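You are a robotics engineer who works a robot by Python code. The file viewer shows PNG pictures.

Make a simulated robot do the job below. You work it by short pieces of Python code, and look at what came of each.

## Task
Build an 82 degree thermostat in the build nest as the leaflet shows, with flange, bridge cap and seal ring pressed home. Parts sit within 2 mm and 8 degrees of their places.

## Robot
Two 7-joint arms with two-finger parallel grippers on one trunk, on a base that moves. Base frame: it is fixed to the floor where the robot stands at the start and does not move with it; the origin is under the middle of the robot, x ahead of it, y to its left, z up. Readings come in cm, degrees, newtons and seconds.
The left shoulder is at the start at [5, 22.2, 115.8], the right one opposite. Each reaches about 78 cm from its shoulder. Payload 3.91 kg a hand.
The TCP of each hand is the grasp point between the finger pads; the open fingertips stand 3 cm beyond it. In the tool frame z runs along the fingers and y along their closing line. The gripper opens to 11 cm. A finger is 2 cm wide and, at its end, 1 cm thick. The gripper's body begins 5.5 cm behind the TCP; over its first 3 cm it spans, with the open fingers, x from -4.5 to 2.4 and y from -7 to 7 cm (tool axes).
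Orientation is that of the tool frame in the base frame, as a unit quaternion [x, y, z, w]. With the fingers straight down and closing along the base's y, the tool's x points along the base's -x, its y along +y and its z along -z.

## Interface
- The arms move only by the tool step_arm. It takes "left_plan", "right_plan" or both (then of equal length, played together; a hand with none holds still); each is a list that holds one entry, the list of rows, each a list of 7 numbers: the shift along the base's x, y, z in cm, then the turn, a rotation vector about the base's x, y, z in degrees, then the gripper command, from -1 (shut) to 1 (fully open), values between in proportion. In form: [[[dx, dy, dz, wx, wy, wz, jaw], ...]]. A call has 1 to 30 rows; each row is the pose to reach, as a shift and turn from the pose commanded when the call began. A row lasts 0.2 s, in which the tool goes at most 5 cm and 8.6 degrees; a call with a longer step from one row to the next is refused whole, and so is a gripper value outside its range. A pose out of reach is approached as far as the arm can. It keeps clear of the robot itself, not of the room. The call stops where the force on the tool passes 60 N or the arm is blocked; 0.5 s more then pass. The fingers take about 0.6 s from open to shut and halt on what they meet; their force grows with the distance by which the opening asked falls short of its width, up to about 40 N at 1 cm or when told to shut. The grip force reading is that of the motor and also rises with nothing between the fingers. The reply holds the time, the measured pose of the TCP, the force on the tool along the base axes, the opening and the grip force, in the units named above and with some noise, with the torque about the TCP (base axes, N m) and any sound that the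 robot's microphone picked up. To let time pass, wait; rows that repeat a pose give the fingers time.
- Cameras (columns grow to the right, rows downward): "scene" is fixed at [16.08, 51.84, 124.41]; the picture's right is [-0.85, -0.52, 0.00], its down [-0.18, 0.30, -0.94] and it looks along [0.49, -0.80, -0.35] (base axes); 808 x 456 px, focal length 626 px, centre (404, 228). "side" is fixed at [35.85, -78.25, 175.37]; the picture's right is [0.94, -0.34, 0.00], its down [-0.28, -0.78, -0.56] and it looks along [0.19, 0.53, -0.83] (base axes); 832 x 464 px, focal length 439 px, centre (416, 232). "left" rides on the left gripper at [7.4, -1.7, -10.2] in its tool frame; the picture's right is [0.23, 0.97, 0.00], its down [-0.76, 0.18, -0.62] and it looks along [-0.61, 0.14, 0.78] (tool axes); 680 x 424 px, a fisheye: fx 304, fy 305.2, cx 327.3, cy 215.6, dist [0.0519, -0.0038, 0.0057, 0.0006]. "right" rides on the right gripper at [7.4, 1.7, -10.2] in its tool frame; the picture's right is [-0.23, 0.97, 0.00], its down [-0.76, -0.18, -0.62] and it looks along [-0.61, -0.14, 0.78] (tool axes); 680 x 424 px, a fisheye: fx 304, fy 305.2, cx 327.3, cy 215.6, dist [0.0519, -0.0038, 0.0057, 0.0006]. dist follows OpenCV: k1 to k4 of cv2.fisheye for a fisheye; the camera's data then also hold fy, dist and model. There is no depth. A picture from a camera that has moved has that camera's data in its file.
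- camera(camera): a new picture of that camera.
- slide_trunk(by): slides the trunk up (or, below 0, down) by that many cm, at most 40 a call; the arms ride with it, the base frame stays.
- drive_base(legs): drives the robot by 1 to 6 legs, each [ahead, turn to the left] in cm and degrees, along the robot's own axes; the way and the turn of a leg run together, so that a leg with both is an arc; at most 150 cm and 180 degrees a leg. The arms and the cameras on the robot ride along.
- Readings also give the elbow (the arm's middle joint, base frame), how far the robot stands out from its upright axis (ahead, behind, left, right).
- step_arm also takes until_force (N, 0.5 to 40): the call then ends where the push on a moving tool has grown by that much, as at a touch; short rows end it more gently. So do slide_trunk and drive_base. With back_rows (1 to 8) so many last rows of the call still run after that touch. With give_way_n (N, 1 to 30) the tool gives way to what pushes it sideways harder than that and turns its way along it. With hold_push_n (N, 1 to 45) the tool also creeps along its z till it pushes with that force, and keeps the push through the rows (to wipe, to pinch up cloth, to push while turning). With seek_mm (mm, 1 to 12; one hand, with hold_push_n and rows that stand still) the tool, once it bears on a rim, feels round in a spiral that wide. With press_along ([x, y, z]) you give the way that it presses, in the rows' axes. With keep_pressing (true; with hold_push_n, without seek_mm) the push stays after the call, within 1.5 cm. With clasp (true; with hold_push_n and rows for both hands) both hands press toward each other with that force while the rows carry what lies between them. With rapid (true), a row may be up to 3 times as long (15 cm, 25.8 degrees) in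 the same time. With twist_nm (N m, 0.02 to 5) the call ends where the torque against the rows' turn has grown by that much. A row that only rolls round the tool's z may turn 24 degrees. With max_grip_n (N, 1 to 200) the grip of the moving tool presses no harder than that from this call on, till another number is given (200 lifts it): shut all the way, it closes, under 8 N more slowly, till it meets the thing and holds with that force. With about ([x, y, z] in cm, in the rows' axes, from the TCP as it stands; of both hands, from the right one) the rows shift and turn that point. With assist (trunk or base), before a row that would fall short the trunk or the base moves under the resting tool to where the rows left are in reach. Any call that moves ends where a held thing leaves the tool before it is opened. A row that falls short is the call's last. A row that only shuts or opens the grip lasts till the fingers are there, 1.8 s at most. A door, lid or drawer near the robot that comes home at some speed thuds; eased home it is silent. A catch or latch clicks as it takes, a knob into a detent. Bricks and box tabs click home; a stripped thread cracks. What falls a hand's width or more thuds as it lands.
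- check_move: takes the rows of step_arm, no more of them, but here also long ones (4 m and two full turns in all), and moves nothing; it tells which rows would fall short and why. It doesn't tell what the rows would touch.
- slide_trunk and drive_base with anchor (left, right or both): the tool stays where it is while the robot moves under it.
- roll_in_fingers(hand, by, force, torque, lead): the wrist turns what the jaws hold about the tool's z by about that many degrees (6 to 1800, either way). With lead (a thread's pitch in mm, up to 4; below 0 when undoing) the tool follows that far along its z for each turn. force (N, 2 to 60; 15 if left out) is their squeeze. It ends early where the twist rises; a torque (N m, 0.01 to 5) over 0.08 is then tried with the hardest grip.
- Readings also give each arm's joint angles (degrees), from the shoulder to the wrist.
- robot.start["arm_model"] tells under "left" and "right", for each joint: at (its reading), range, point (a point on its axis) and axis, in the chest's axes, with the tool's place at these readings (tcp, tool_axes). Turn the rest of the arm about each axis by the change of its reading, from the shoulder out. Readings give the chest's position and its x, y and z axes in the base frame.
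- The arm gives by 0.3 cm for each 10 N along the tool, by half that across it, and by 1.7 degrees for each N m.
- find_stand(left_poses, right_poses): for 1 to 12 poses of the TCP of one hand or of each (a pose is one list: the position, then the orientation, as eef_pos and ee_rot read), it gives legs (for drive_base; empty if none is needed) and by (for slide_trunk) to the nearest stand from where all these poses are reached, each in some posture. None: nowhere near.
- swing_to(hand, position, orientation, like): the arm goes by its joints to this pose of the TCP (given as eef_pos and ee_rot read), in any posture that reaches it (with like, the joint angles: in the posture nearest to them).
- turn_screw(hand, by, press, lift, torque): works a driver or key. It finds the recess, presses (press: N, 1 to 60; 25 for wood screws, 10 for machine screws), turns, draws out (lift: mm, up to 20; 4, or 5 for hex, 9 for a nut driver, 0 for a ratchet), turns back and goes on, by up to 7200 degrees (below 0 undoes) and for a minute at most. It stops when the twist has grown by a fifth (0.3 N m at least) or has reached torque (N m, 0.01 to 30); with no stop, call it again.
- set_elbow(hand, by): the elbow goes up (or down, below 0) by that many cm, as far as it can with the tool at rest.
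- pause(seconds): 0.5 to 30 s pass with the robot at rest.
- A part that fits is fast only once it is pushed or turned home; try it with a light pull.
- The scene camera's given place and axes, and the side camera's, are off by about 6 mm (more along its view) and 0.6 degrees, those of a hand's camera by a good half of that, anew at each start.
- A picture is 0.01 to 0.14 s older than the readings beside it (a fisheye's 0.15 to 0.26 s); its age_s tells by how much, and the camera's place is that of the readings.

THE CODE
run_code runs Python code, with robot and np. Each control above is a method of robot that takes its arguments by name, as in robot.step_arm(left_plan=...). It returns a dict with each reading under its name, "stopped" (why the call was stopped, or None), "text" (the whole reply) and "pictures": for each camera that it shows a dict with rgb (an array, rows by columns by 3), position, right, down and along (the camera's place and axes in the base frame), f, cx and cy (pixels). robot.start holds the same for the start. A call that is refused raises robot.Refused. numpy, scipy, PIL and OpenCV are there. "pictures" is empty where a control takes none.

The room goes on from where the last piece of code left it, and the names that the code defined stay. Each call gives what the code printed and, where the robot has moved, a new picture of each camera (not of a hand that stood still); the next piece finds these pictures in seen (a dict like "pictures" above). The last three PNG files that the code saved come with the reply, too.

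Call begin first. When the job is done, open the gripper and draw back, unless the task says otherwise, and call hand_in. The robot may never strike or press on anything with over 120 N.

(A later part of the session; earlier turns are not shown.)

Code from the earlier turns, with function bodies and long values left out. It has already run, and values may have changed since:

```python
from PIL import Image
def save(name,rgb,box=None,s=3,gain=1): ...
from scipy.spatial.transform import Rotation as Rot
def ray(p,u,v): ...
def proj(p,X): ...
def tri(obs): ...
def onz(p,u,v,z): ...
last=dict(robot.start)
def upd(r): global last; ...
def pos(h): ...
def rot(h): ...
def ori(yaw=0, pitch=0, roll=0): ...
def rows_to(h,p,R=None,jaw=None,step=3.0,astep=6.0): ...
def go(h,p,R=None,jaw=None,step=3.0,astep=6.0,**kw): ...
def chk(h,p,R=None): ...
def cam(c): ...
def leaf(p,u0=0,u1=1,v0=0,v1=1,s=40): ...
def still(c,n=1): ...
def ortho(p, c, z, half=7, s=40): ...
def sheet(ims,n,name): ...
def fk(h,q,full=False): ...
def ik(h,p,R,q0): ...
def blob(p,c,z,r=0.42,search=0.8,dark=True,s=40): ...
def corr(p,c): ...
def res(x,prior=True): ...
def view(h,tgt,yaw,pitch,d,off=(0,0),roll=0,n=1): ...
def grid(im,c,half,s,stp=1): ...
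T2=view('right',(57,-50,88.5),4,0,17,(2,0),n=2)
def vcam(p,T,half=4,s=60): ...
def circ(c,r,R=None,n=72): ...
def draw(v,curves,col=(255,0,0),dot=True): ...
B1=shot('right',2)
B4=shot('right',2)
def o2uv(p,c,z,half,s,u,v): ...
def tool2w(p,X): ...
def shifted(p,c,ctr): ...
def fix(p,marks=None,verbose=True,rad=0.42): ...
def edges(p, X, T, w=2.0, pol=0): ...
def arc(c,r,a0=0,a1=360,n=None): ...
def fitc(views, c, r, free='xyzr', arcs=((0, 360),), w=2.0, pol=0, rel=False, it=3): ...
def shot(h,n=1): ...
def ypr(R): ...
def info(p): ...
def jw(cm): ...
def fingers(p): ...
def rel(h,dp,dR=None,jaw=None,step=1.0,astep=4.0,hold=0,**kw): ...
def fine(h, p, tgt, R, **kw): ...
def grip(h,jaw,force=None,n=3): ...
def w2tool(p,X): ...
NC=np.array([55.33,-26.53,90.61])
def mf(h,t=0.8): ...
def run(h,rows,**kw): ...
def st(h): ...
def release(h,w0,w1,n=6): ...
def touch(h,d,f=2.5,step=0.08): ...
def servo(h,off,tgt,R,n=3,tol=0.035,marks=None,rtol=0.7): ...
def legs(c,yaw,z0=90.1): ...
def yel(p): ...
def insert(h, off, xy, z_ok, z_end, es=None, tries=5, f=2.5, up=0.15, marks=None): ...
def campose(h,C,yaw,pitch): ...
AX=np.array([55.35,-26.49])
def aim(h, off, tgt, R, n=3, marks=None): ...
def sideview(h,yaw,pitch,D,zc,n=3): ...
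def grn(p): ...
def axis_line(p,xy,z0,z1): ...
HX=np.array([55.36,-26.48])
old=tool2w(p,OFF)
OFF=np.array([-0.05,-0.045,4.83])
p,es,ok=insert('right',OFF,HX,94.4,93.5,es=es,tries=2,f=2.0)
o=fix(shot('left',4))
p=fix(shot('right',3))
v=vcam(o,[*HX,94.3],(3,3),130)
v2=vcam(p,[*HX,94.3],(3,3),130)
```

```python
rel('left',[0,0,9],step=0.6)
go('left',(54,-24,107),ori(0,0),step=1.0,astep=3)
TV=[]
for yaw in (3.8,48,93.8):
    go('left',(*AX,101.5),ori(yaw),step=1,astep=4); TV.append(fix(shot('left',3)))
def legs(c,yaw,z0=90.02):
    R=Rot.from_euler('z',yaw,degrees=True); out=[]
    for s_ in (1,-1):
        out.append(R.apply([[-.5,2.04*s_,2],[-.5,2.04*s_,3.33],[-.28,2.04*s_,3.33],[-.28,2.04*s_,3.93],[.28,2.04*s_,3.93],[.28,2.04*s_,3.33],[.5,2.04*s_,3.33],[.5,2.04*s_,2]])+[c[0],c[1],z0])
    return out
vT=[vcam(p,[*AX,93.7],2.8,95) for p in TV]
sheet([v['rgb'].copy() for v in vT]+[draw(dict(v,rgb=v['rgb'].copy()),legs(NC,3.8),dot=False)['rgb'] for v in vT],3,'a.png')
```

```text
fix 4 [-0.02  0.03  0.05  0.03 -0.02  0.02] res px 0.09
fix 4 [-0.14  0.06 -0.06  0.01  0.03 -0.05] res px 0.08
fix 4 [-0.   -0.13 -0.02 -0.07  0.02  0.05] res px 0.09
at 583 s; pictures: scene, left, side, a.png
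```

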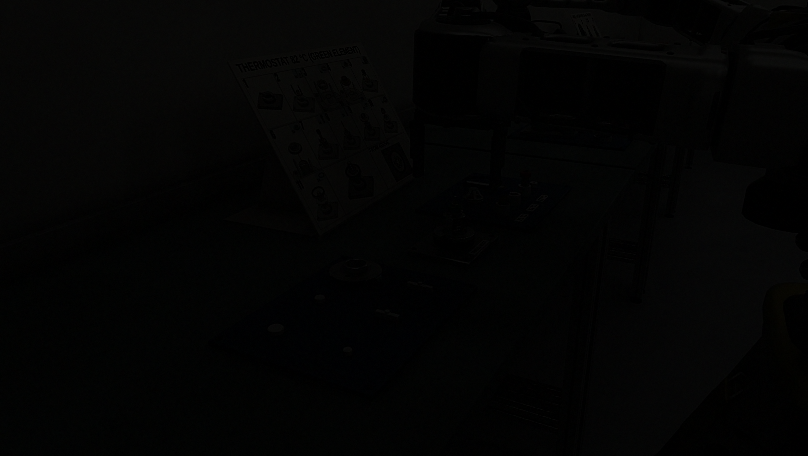

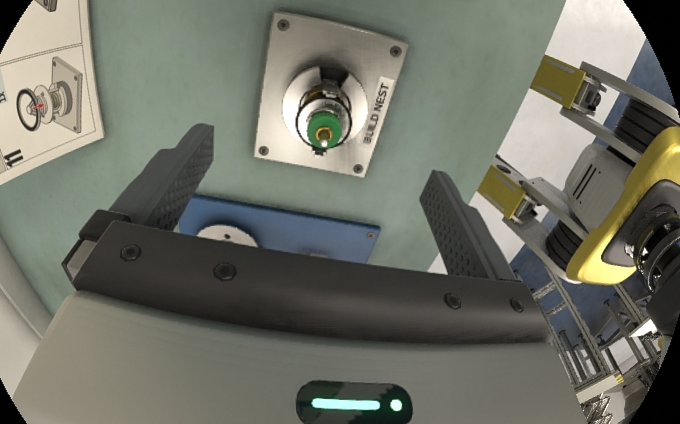

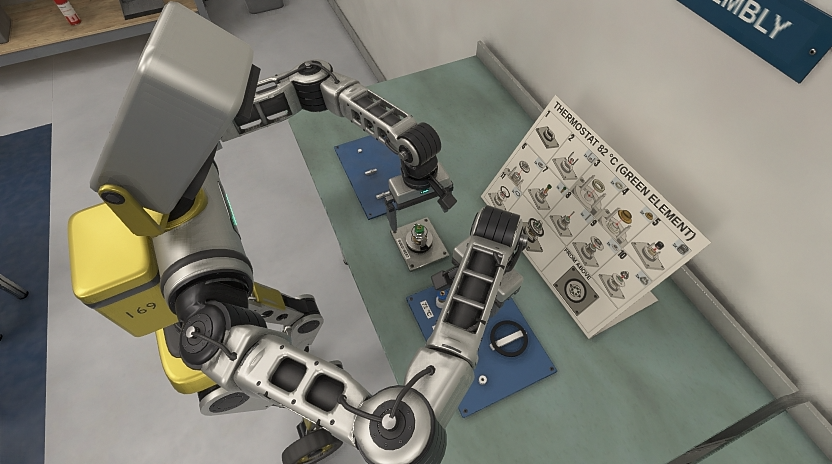

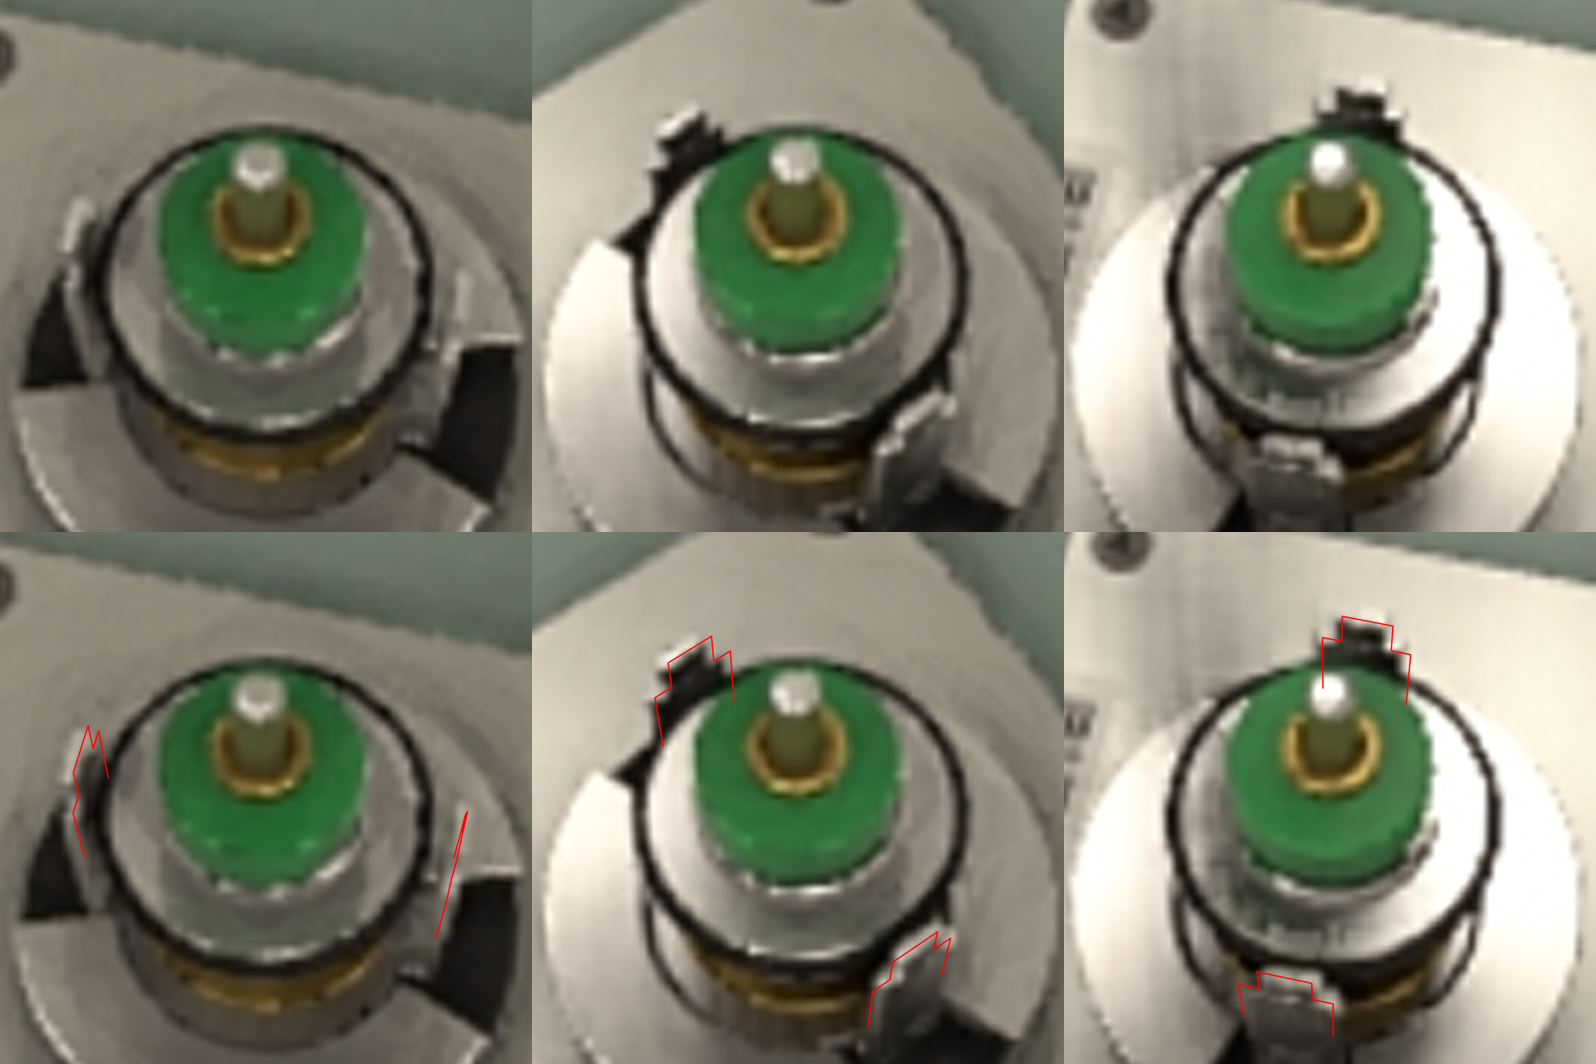

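```python
FC=np.array([55.335,-26.51]); FYAW=5.6
rel('left',[0,0,2.5],step=0.8)
go('left',(60.97,-9.12,103.5),ori(93.8),step=1.2,jaw=jw(4.3))
go('left',(60.97,-9.12,99),ori(93.8),step=0.8); G1=shot('left',3); info(G1)
fine('left',G1,[60.97,-9.12,95.2],ori(93.8),step=0.5,until_force=3); G2=shot('left',3); info(G2)
ims=[]
for p in (G1,G2):
    x,e,n=fitc([p],[60.97,-9.12,89.71],3.5,free='xy',pol=-1,arcs=((-45,45),(150,210)),rel=True,w=3); print(x,e,n)
    hs=[blob(p,x[:3]+s_*np.array([-0.1,2.04,0]),89.71,r=0.33,search=0.3) for s_ in (1,-1)]; print(hs)
    ims.append(draw(vcam(p,x[:3],4.3,90),[circ(x[:3],3.5)]+[q[0] for q in hs if q[0] is not None])['rgb'])
sheet(ims,2,'a.png')
```

```text
left tcp [60.71 -9.3  99.1 ] read [60.79 -9.38 99.03] ypr [93.62  0.19 -0.1 ] w 4.37
left tcp [61.11 -9.2  95.2 ] read [61.03 -9.07 95.21] ypr [94.17  0.16 -0.22] w 4.37
[61.02 -9.14 89.71  3.5 ] 0.14 25
[(array([60.87, -6.89, 89.71]), np.float32(0.6179819)), (array([ 61.11, -11.18,  89.71]), np.float32(0.8344386))]
[61.08 -9.18 89.71  3.5 ] 0.26 25
[(array([60.95, -6.82, 89.71]), np.float32(0.51130396)), (array([ 61.27, -11.27,  89.71]), np.float32(0.7713337))]
at 593 s; pictures: scene, left, side, a.png
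```

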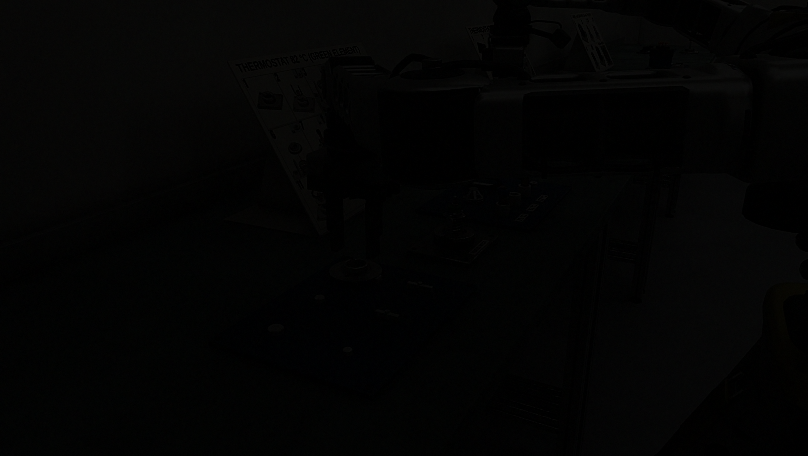

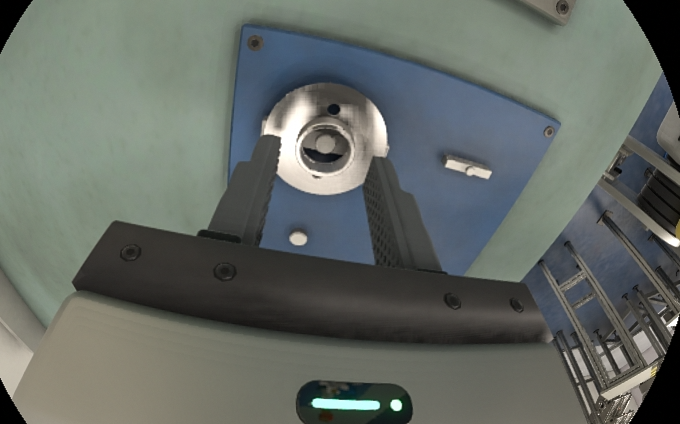

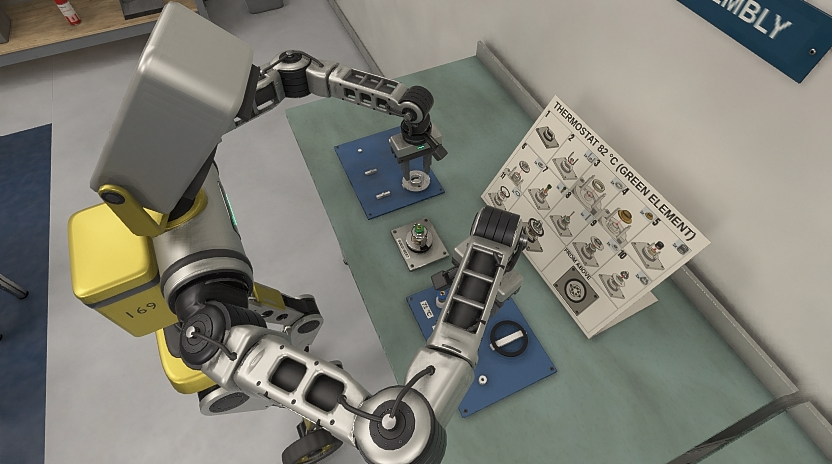

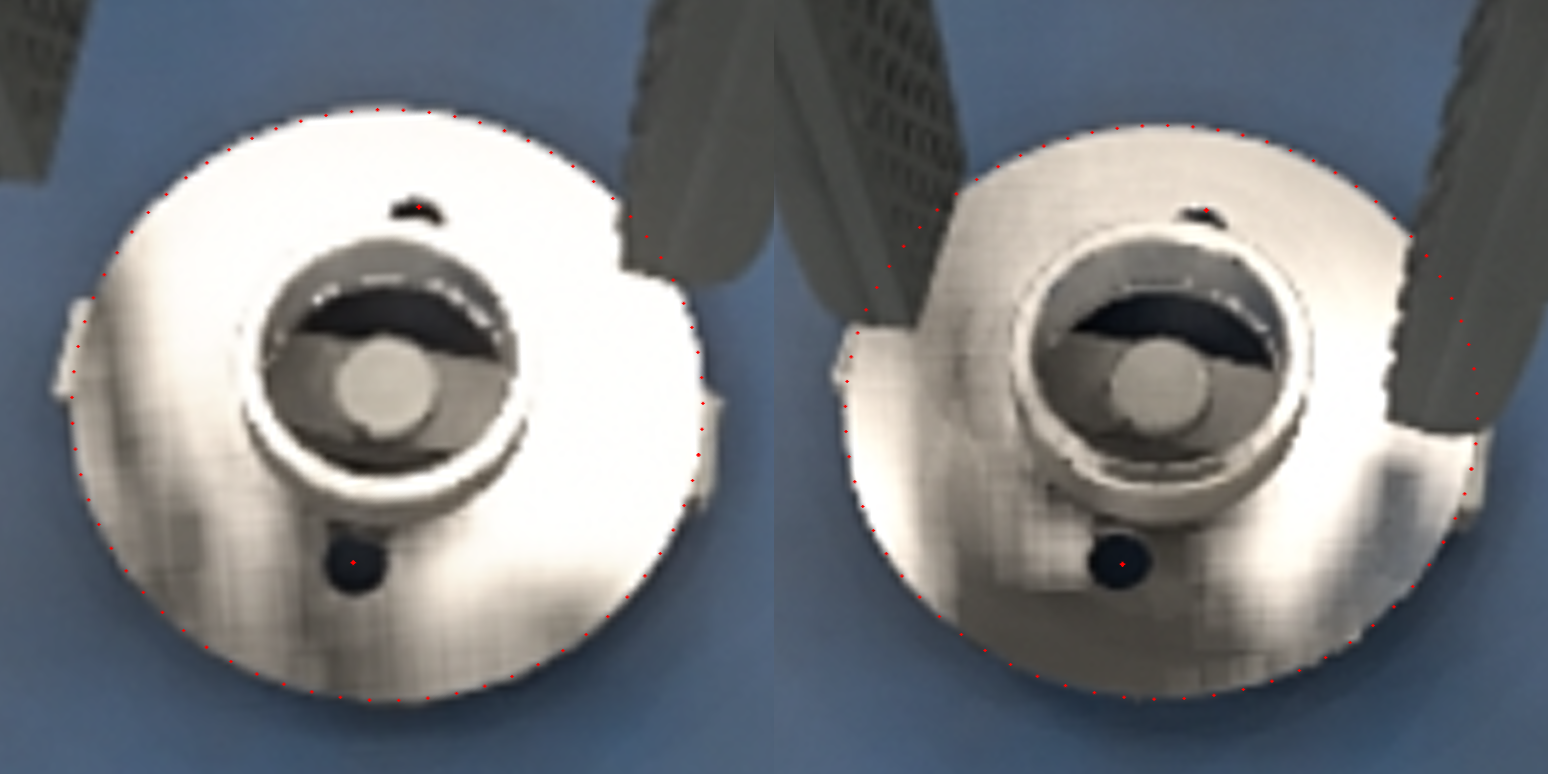

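```python
fine('left',G2,[61.08,-9.18,93.3],ori(93.8),step=0.3,until_force=3)
touch('left',1.0)
rel('left',[0,0,0.05],hold=1)
G3=shot('left',2); info(G3)
grip('left',-1,20)
rel('left',[0,0,2.5],step=0.25,until_force=4); G4=shot('left',4); st('left')
def hole(p,c,r=0.33):
    x,e,n=fitc([p],c,r,free='xyr',pol=1,w=1.5,arcs=((0,360),)); return x
ims=[]
for p in (G3,G4):
    x,e,n=fitc([p],tool2w(p,[0,0,3.12]),3.5,free='xyr',pol=-1,arcs=((-50,50),(155,205)),rel=True,w=3); print(w2tool(p,x[:3]),x[3],e,n)
    X,sc=blob(p,tool2w(p,[2.04,0,3.12]),x[2],r=0.33,search=0.3); hh=hole(p,X); print('hole',w2tool(p,hh[:3]),hh[3])
    ims.append(draw(vcam(p,x[:3],4.3,90),[circ(x[:3],x[3]),circ(hh[:3],hh[3],n=12)])['rgb'])
sheet(ims,2,'a.png')
```

```text
> stopped in row 10 (left hand): the force on the tool changed by as much as was asked; the commanded pose now lies on the row's line, as far along as the tool got
touch [61.07 -9.07 92.8 ] [0.01 0.16 0.43]
left tcp [61.06 -9.09 92.81] read [61.02 -9.04 92.81] ypr [93.62 -0.12  0.3 ] w 4.37
left pos [61.02 -9.05 92.8 ] ypr [93.57 -0.15  0.33] F [-0.6, -0.3, -0.2] M [0.01, 0.01, 0.02] w 3.17 g 18.6
left pos [61.19 -9.09 95.32] ypr [93.56 -0.16  0.17] F [0.1, 0.0, -0.3] M [-0.02, 0.0, 0.0] w 3.17 g 19.2
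[ 0.07 -0.06  3.12] 3.486003094429594 0.15 23
hole [ 2.15 -0.07  3.12] 0.3195650566998631
[ 0.05 -0.05  3.12] 3.4877530092391082 0.25 18
hole [ 2.1  -0.05  3.13] 0.3329914744299082
at 604 s; pictures: scene, left, side, a.png
```

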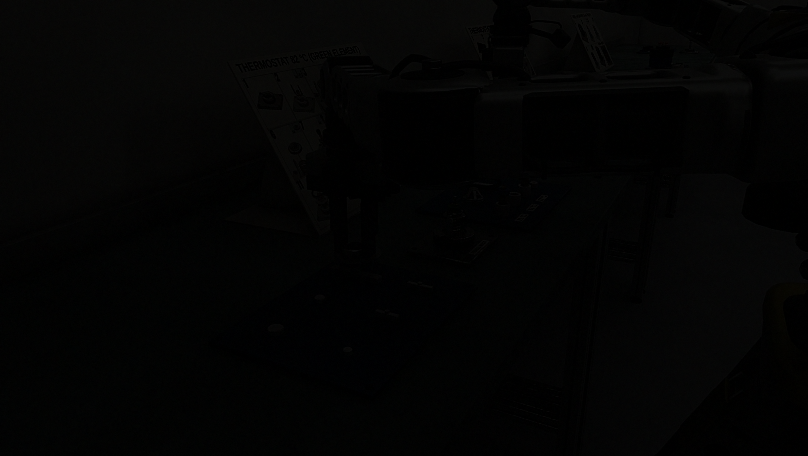

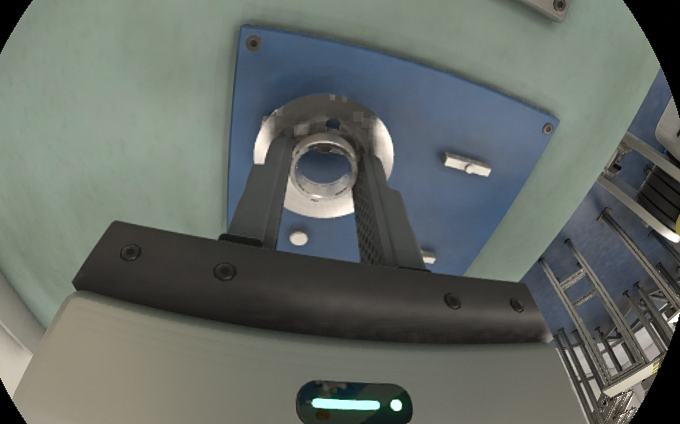

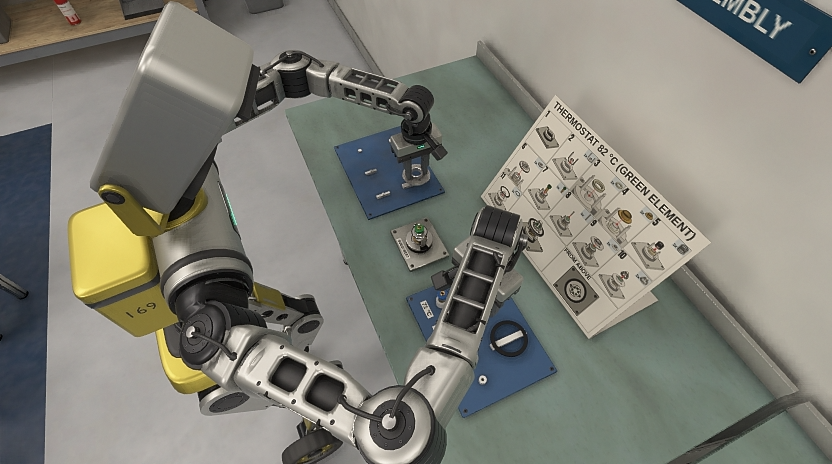

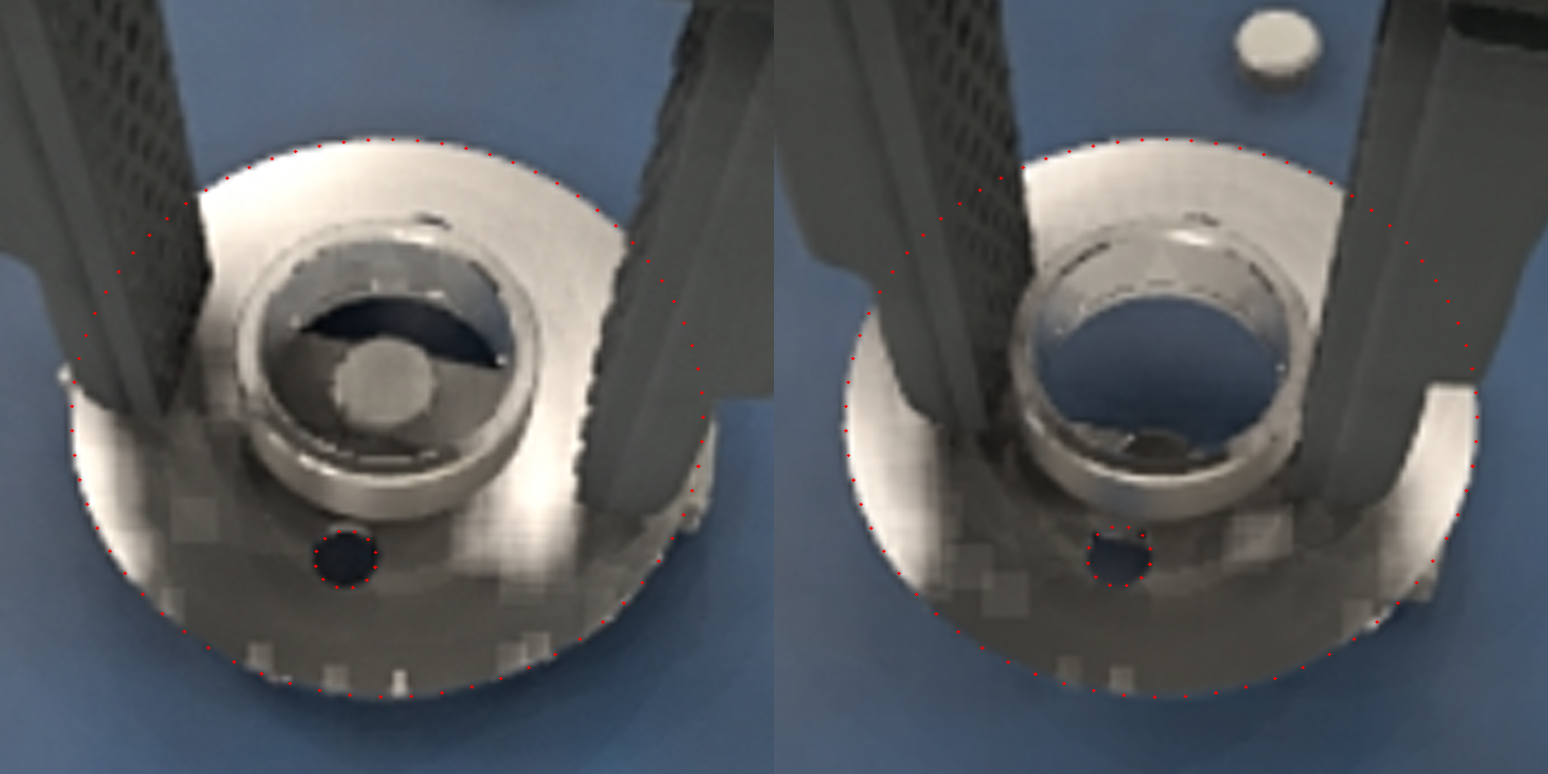

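```python
OFF=np.array([0.05,-0.05,3.12]); RF=ori(90+FYAW)
rel('left',[0,0,8.5],step=0.8)
go('left',(*FC,103.5),RF,step=1.0)
go('left',(*FC,100.6),RF,step=0.5,until_force=3)
p,es=aim('left',OFF,[*FC,97.2],RF,3); d=np.mean(es,0) if es else np.zeros(2)
rel('left',[d[0],d[1],-2.6],step=0.15,until_force=2.5)
p,es=aim('left',OFF,[*FC,94.5],RF,4); info(p)
v=vcam(p,[*FC,94],4.3,100); raw=v['rgb'].copy(); draw(v,legs(FC,5.8),dot=False); draw(v,[circ(tool2w(p,OFF),3.49),circ(tool2w(p,OFF+[2.05,0,0]),0.33,n=12)])
sheet([raw,v['rgb']],2,'a.png')
```

```text
err [ 0.17  0.09 -0.11] rot [ 0.01 -0.23  0.07]
  err [-0.02 -0.01 -0.1 ] rot [-0.03 -0.26  0.07]
  err [-0.02 -0.01 -0.08] rot [-0.03 -0.26  0.07]
  err [-0.07  0.01 -0.13] rot [-0.09 -0.24  0.07]
  err [ 0.02  0.07 -0.12] rot [-0.07 -0.25  0.14]
  err [0.02 0.06 0.02] rot [ 0.02 -0.23  0.08]
  err [ 0.07 -0.04 -0.07] rot [-0.01 -0.19  0.03]
left tcp [ 55.22 -26.43  97.69] read [ 55.37 -26.48  97.76] ypr [95.57  0.03  0.18] w 3.17
at 623 s; pictures: scene, left, side, a.png
```

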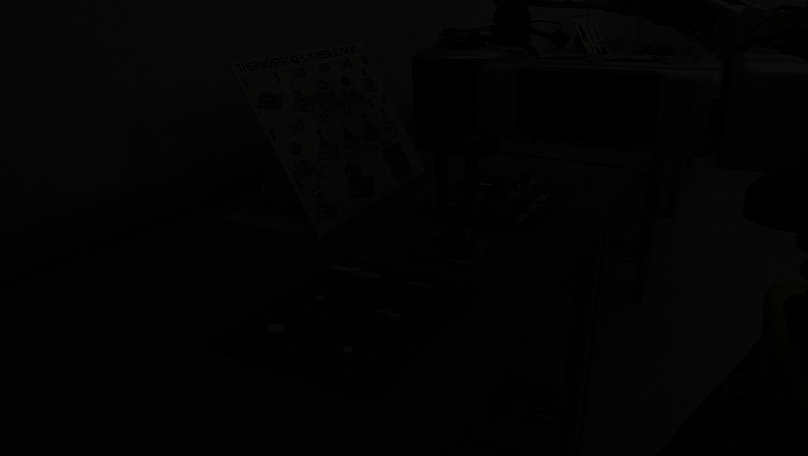

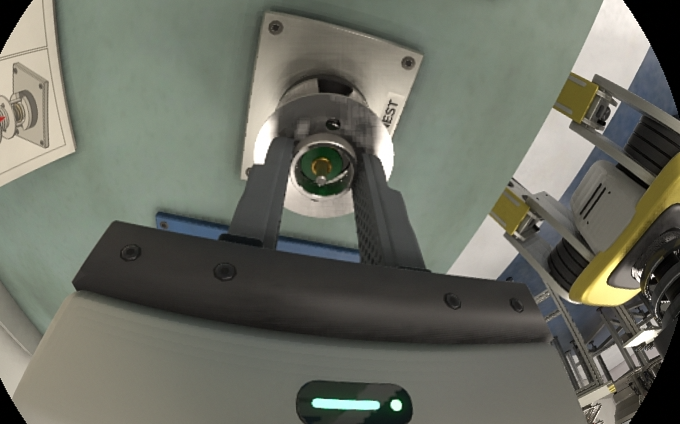

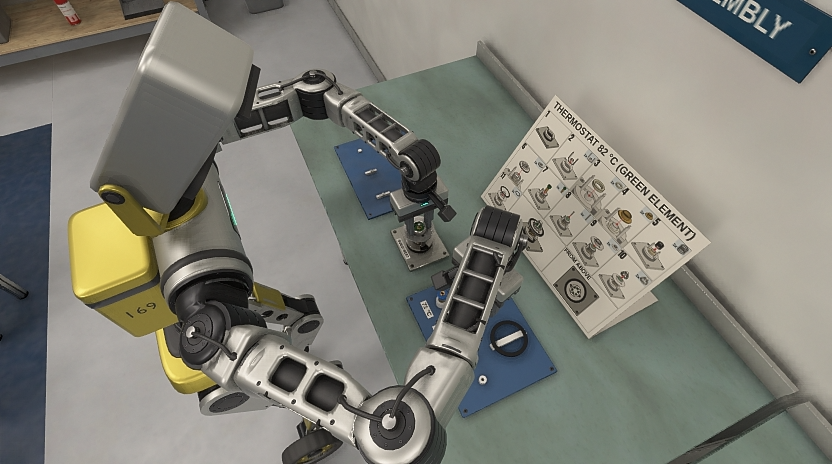

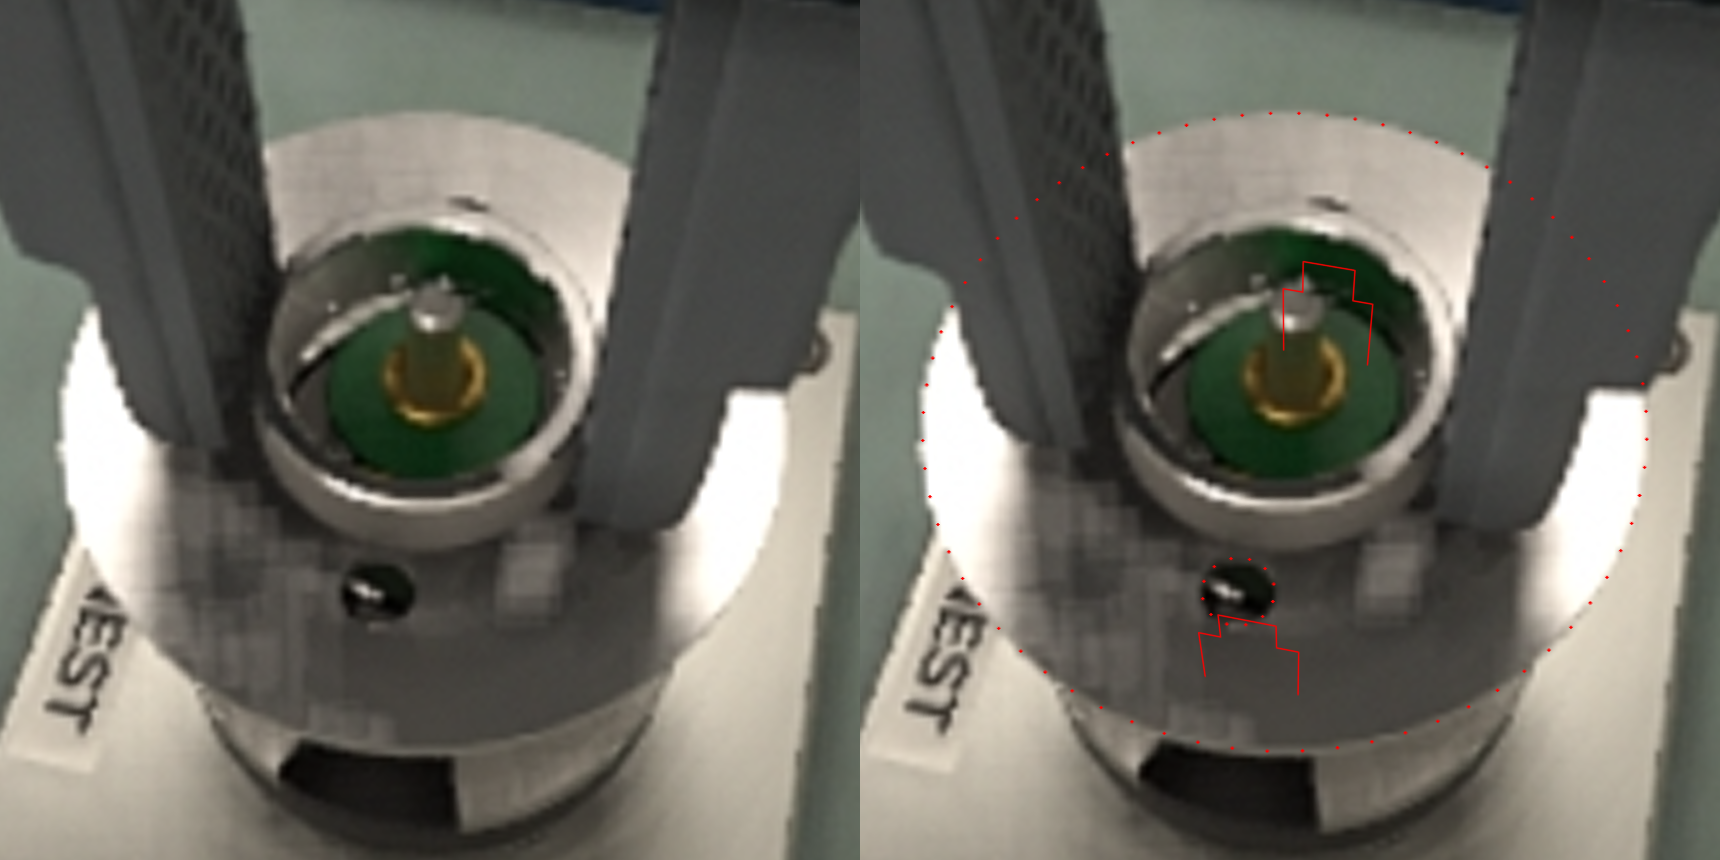

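```python
last['touched']=False
p,es,ok=insert('left',OFF,FC,93.9,93.5,es=es,tries=2,f=2.5)
v=vcam(p,[*FC,94],4.3,100); raw=v['rgb'].copy(); draw(v,legs(FC,5.8),dot=False); draw(v,[circ(tool2w(p,OFF),3.49),circ(tool2w(p,OFF+[2.05,0,0]),0.33,n=12)])
sheet([raw,v['rgb']],2,'a.png')
```

```text
at [ 55.26 -26.49  94.56] err [ 0.08 -0.02] F [-0.13, 0.12, -0.64]
  > heard: snap
  > stopped in row 16 (left hand): the force on the tool changed by as much as was asked; the commanded pose now lies on the row's line, as far along as the tool got
 at [ 55.39 -26.51  93.68] err [-0.06 -0.  ] F [-0.76, -0.15, 0.31]
at 630 s; pictures: scene, left, side, a.png
```

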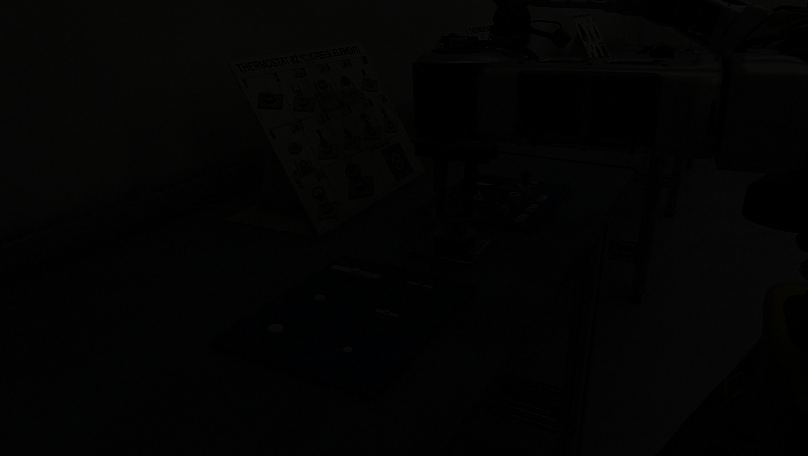

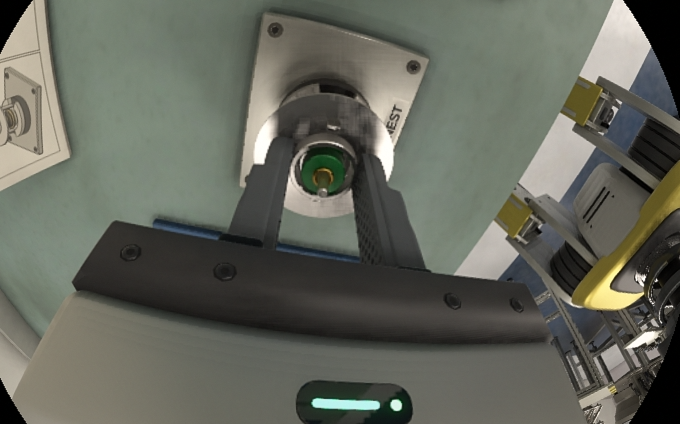

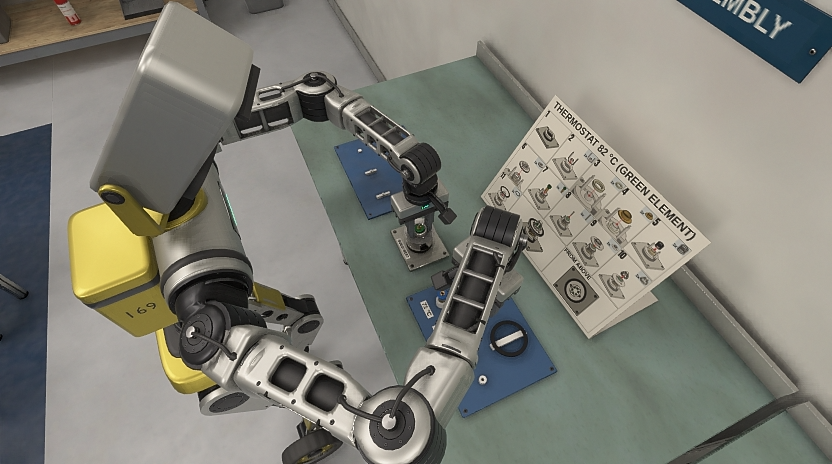

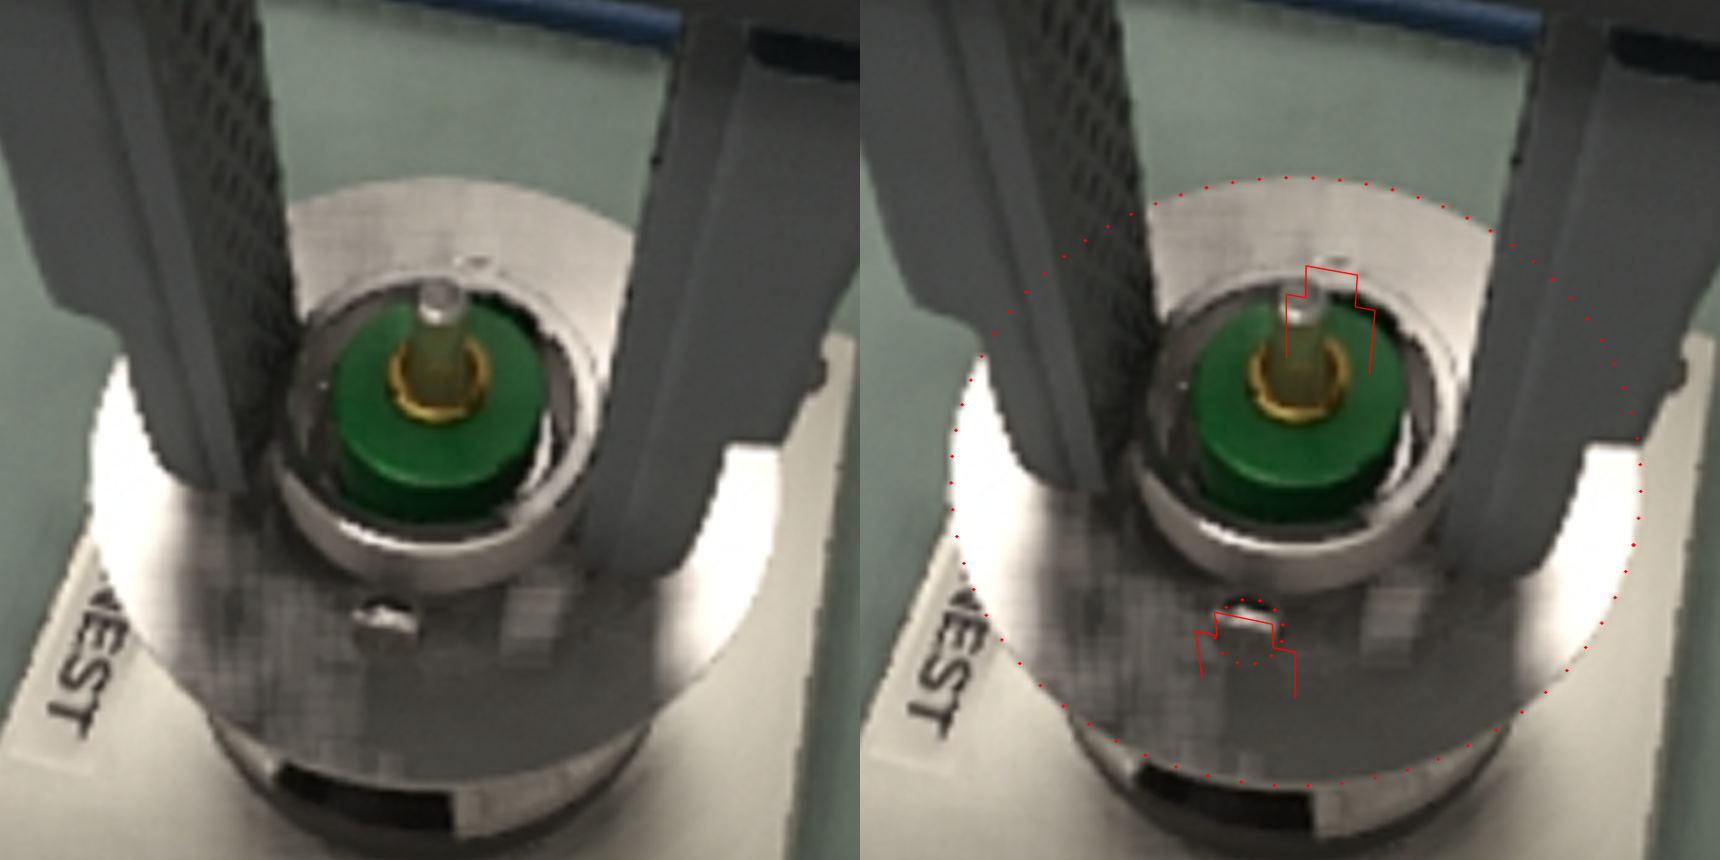

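```python
rel('left',[-0.03,0,-0.8],step=0.05,until_force=15); print(mf('left'))
p1=fix(shot('left',2),verbose=False); print(tool2w(p1,OFF),last['left_mean force'])
rel('left',[0,0,0.3],step=0.06,hold=1,until_force=None) if False else None
sheet([vcam(q,tool2w(q,OFF),4.3,90)['rgb'] for q in (p,p1)],2,'a.png')
```

```text
> stopped in row 17 (left hand): the force on the tool changed by as much as was asked; the commanded pose now lies on the row's line, as far along as the tool got
[-0.95 -0.6  -0.14]
[ 55.42 -26.51  93.68] [-0.76, -0.56, -0.66]
at 635 s; pictures: scene, side, a.png
```

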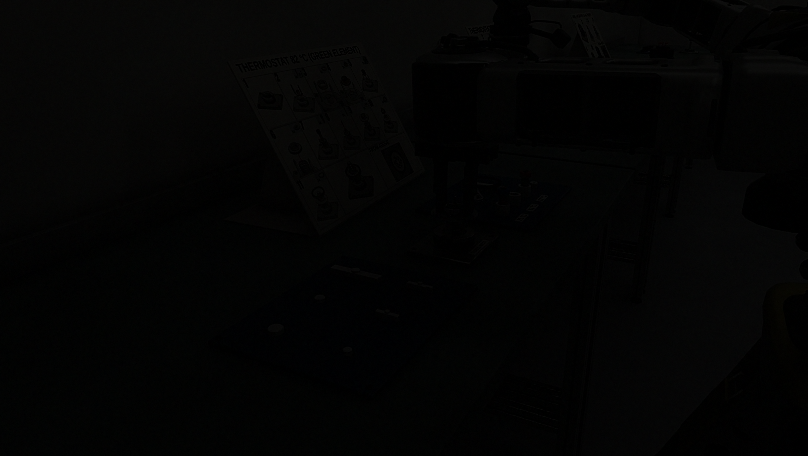

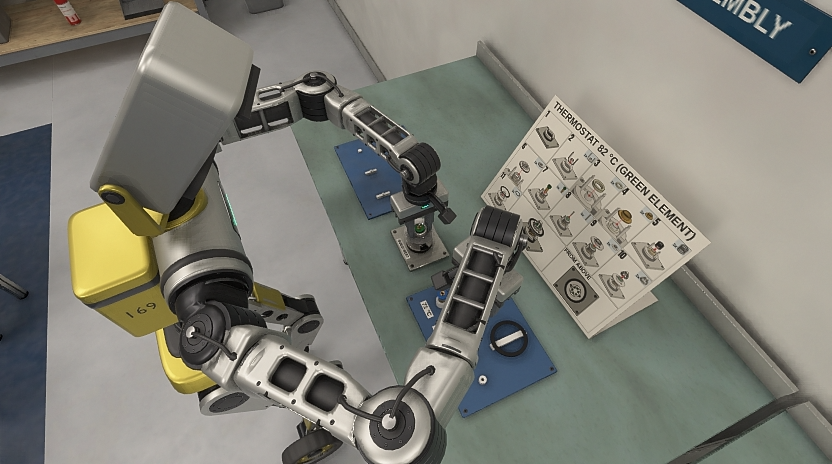

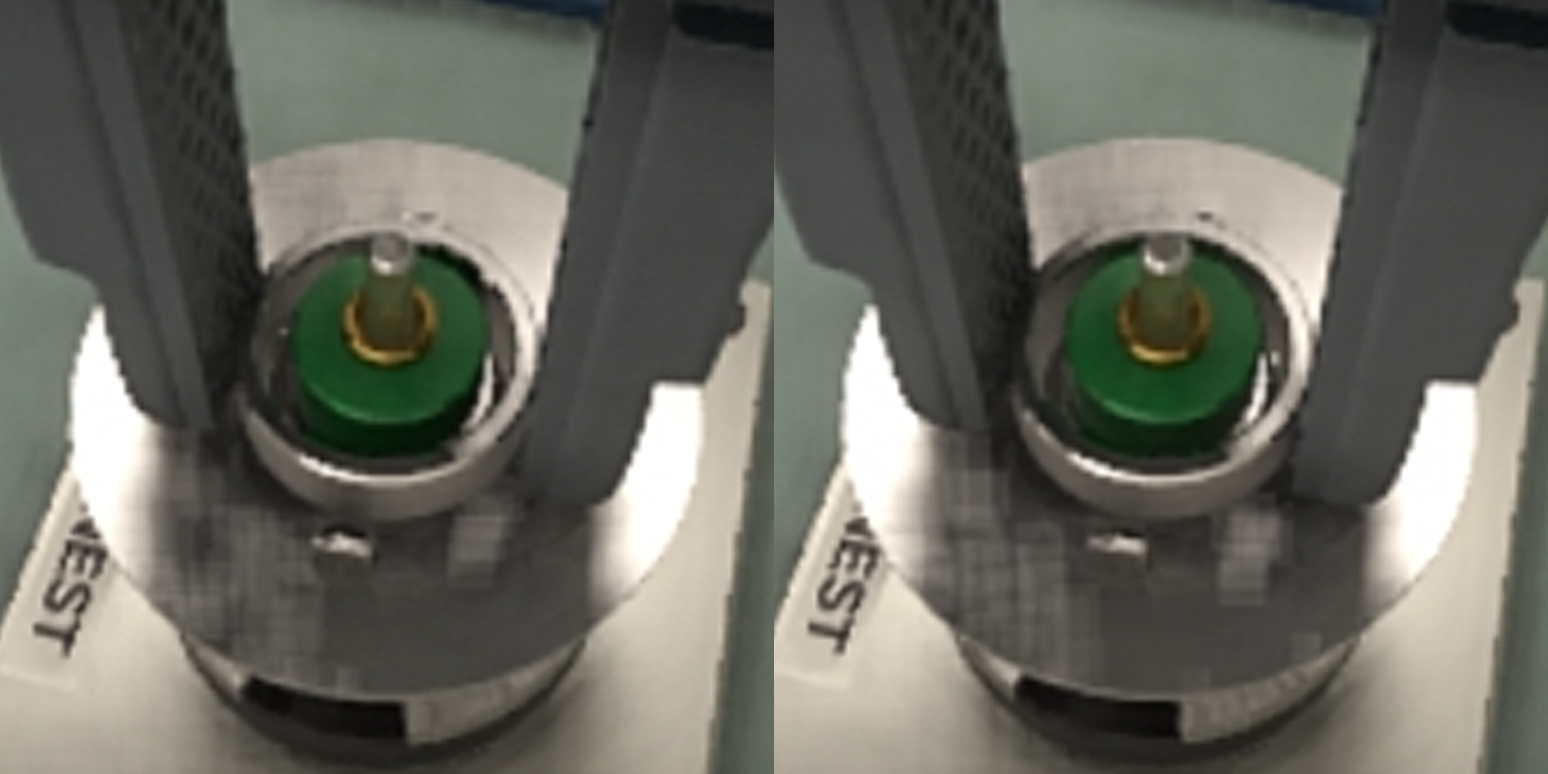

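```python
rel('left',[-0.06,0,0.28],step=0.05,hold=1); print(mf('left'))
p2=fix(shot('left',2),verbose=False); print(tool2w(p2,OFF),last['left_mean force'])
rel('left',[0,0,-0.7],step=0.05,until_force=4)
p3=fix(shot('left',2),verbose=False); print(tool2w(p3,OFF),last['left_mean force'])
sheet([vcam(q,tool2w(q,OFF),3.2,85)['rgb'] for q in (p1,p2,p3)],3,'a.png')
```

```text
[ 0.68 -1.83 -2.52]
[ 55.37 -26.44  93.77] [0.72, -1.9, -1.98]
  > stopped in row 9 (left hand): the force on the tool changed by as much as was asked; the commanded pose now lies on the row's line, as far along as the tool got
[ 55.3  -26.47  93.67] [0.88, -0.74, 0.15]
at 641 s; pictures: scene, side, a.png
```

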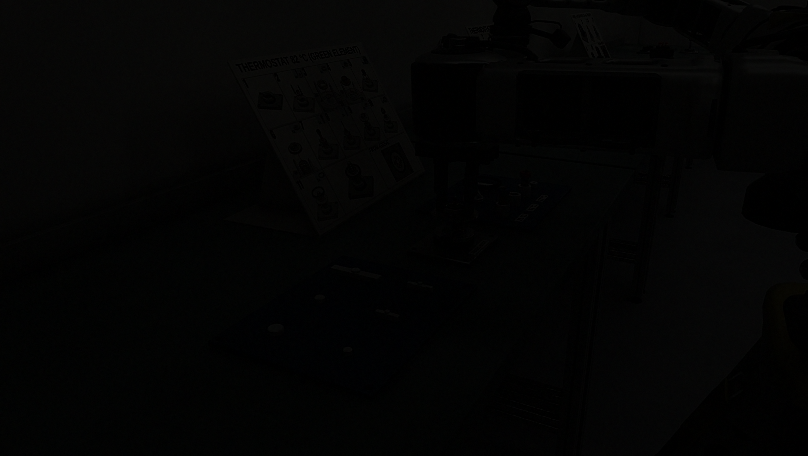

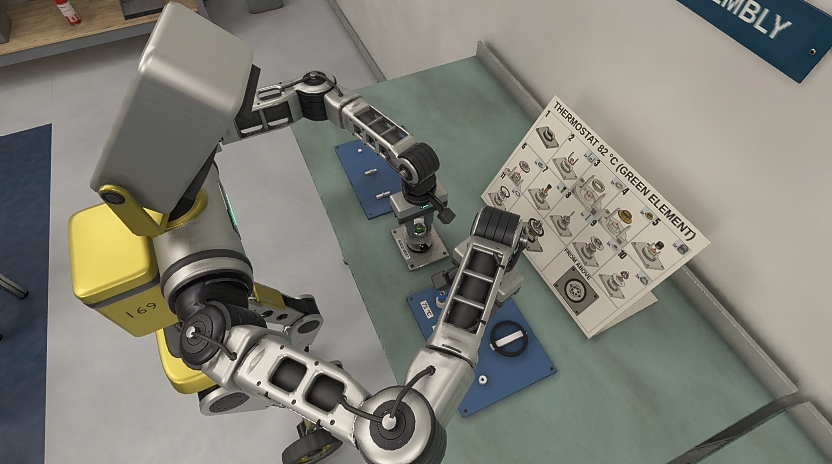

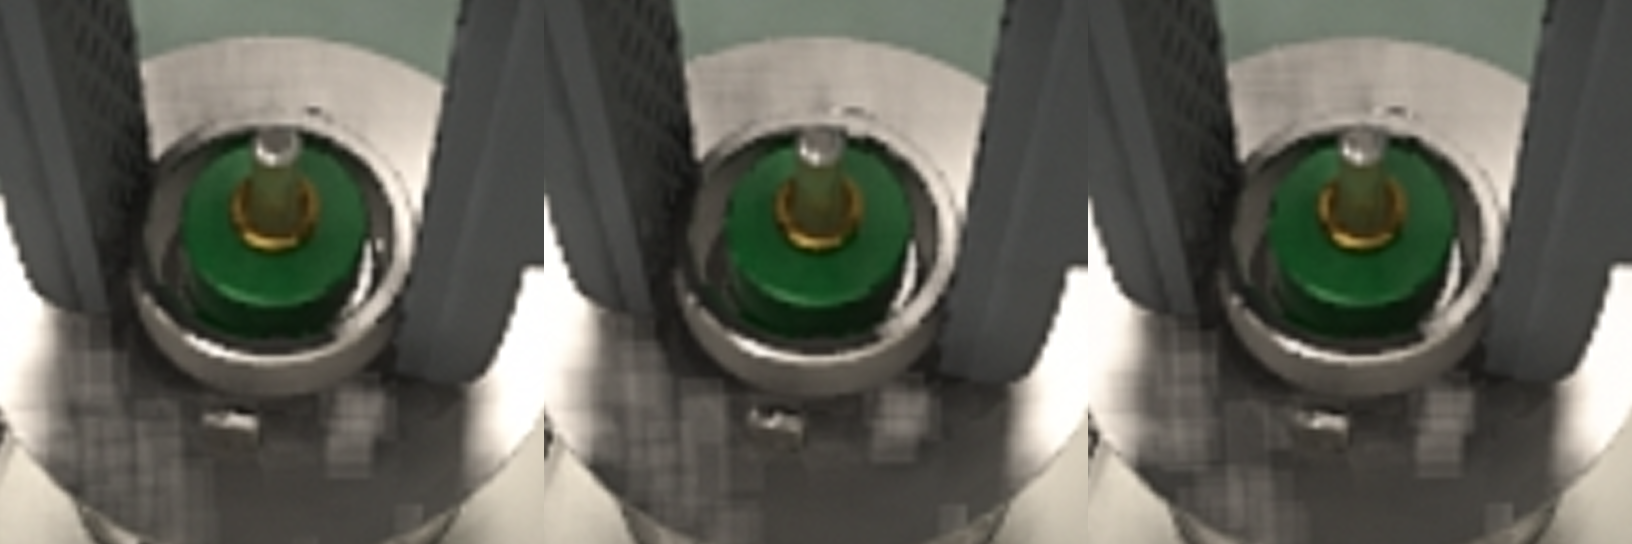

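```python
release('left',3.1,4.6)
rel('left',[0,0,5],step=0.5)
N1=fix(shot('left',3))
go('left',(*AX,102),ori(3.8),step=1,astep=4,jaw=1); N2=fix(shot('left',3))
fl,e,n=fitc([N1,N2],[*FC,93.65],3.49,free='xyz',arcs=((130,230),),rel=True); print('flange',fl,e,n)
rel('left',[0,0,3],step=1)
SV3=sideview('left',-35,62,22,97.0)
v=vcam(SV3,[*AX,93.5],(4.2,3.5),130)
Image.fromarray(v['rgb']).save('a.png')
sheet([draw(vcam(q,fl[:3],4.2,90),[circ(fl[:3],fl[3],n=36)])['rgb'] for q in (N1,N2)],2,'b.png')
CAP=np.array([61.8,-46.5,89.8]); E=[]
for yaw in (3.8,50,93.8):
    go('right',(CAP[0],CAP[1],100.5),ori(yaw),step=1.0,astep=4); E.append(shot('right',3))
vE=[vcam(p,CAP,2.6,100) for p in E+[B1,B4,T2]]
sheet([v['rgb'] for v in vE],3,'c.png')
```

```text
left pos [ 55.33 -26.39  96.76] ypr [95.59 -0.41 -0.06] F [-0.1, -0.1, 0.8] M [-0.02, 0.0, -0.01] w 4.57 g 0.2
fix 3 [-0.14 -0.02  0.08 -0.03  0.06  0.04] res px 0.12
fix 4 [ 0.02  0.02 -0.06  0.02 -0.03 -0.03] res px 0.08
flange [ 55.3  -26.48  93.63   3.49] 0.13 31
[52.8, 45.6, -74.6, 138.4, -163.6, 57.9, -125.3]
fix 3 [-0.2   0.08  0.    0.05  0.04  0.01] res px 0.08
at 672 s; pictures: scene, right, left, side, a.png, b.png, c.png
```

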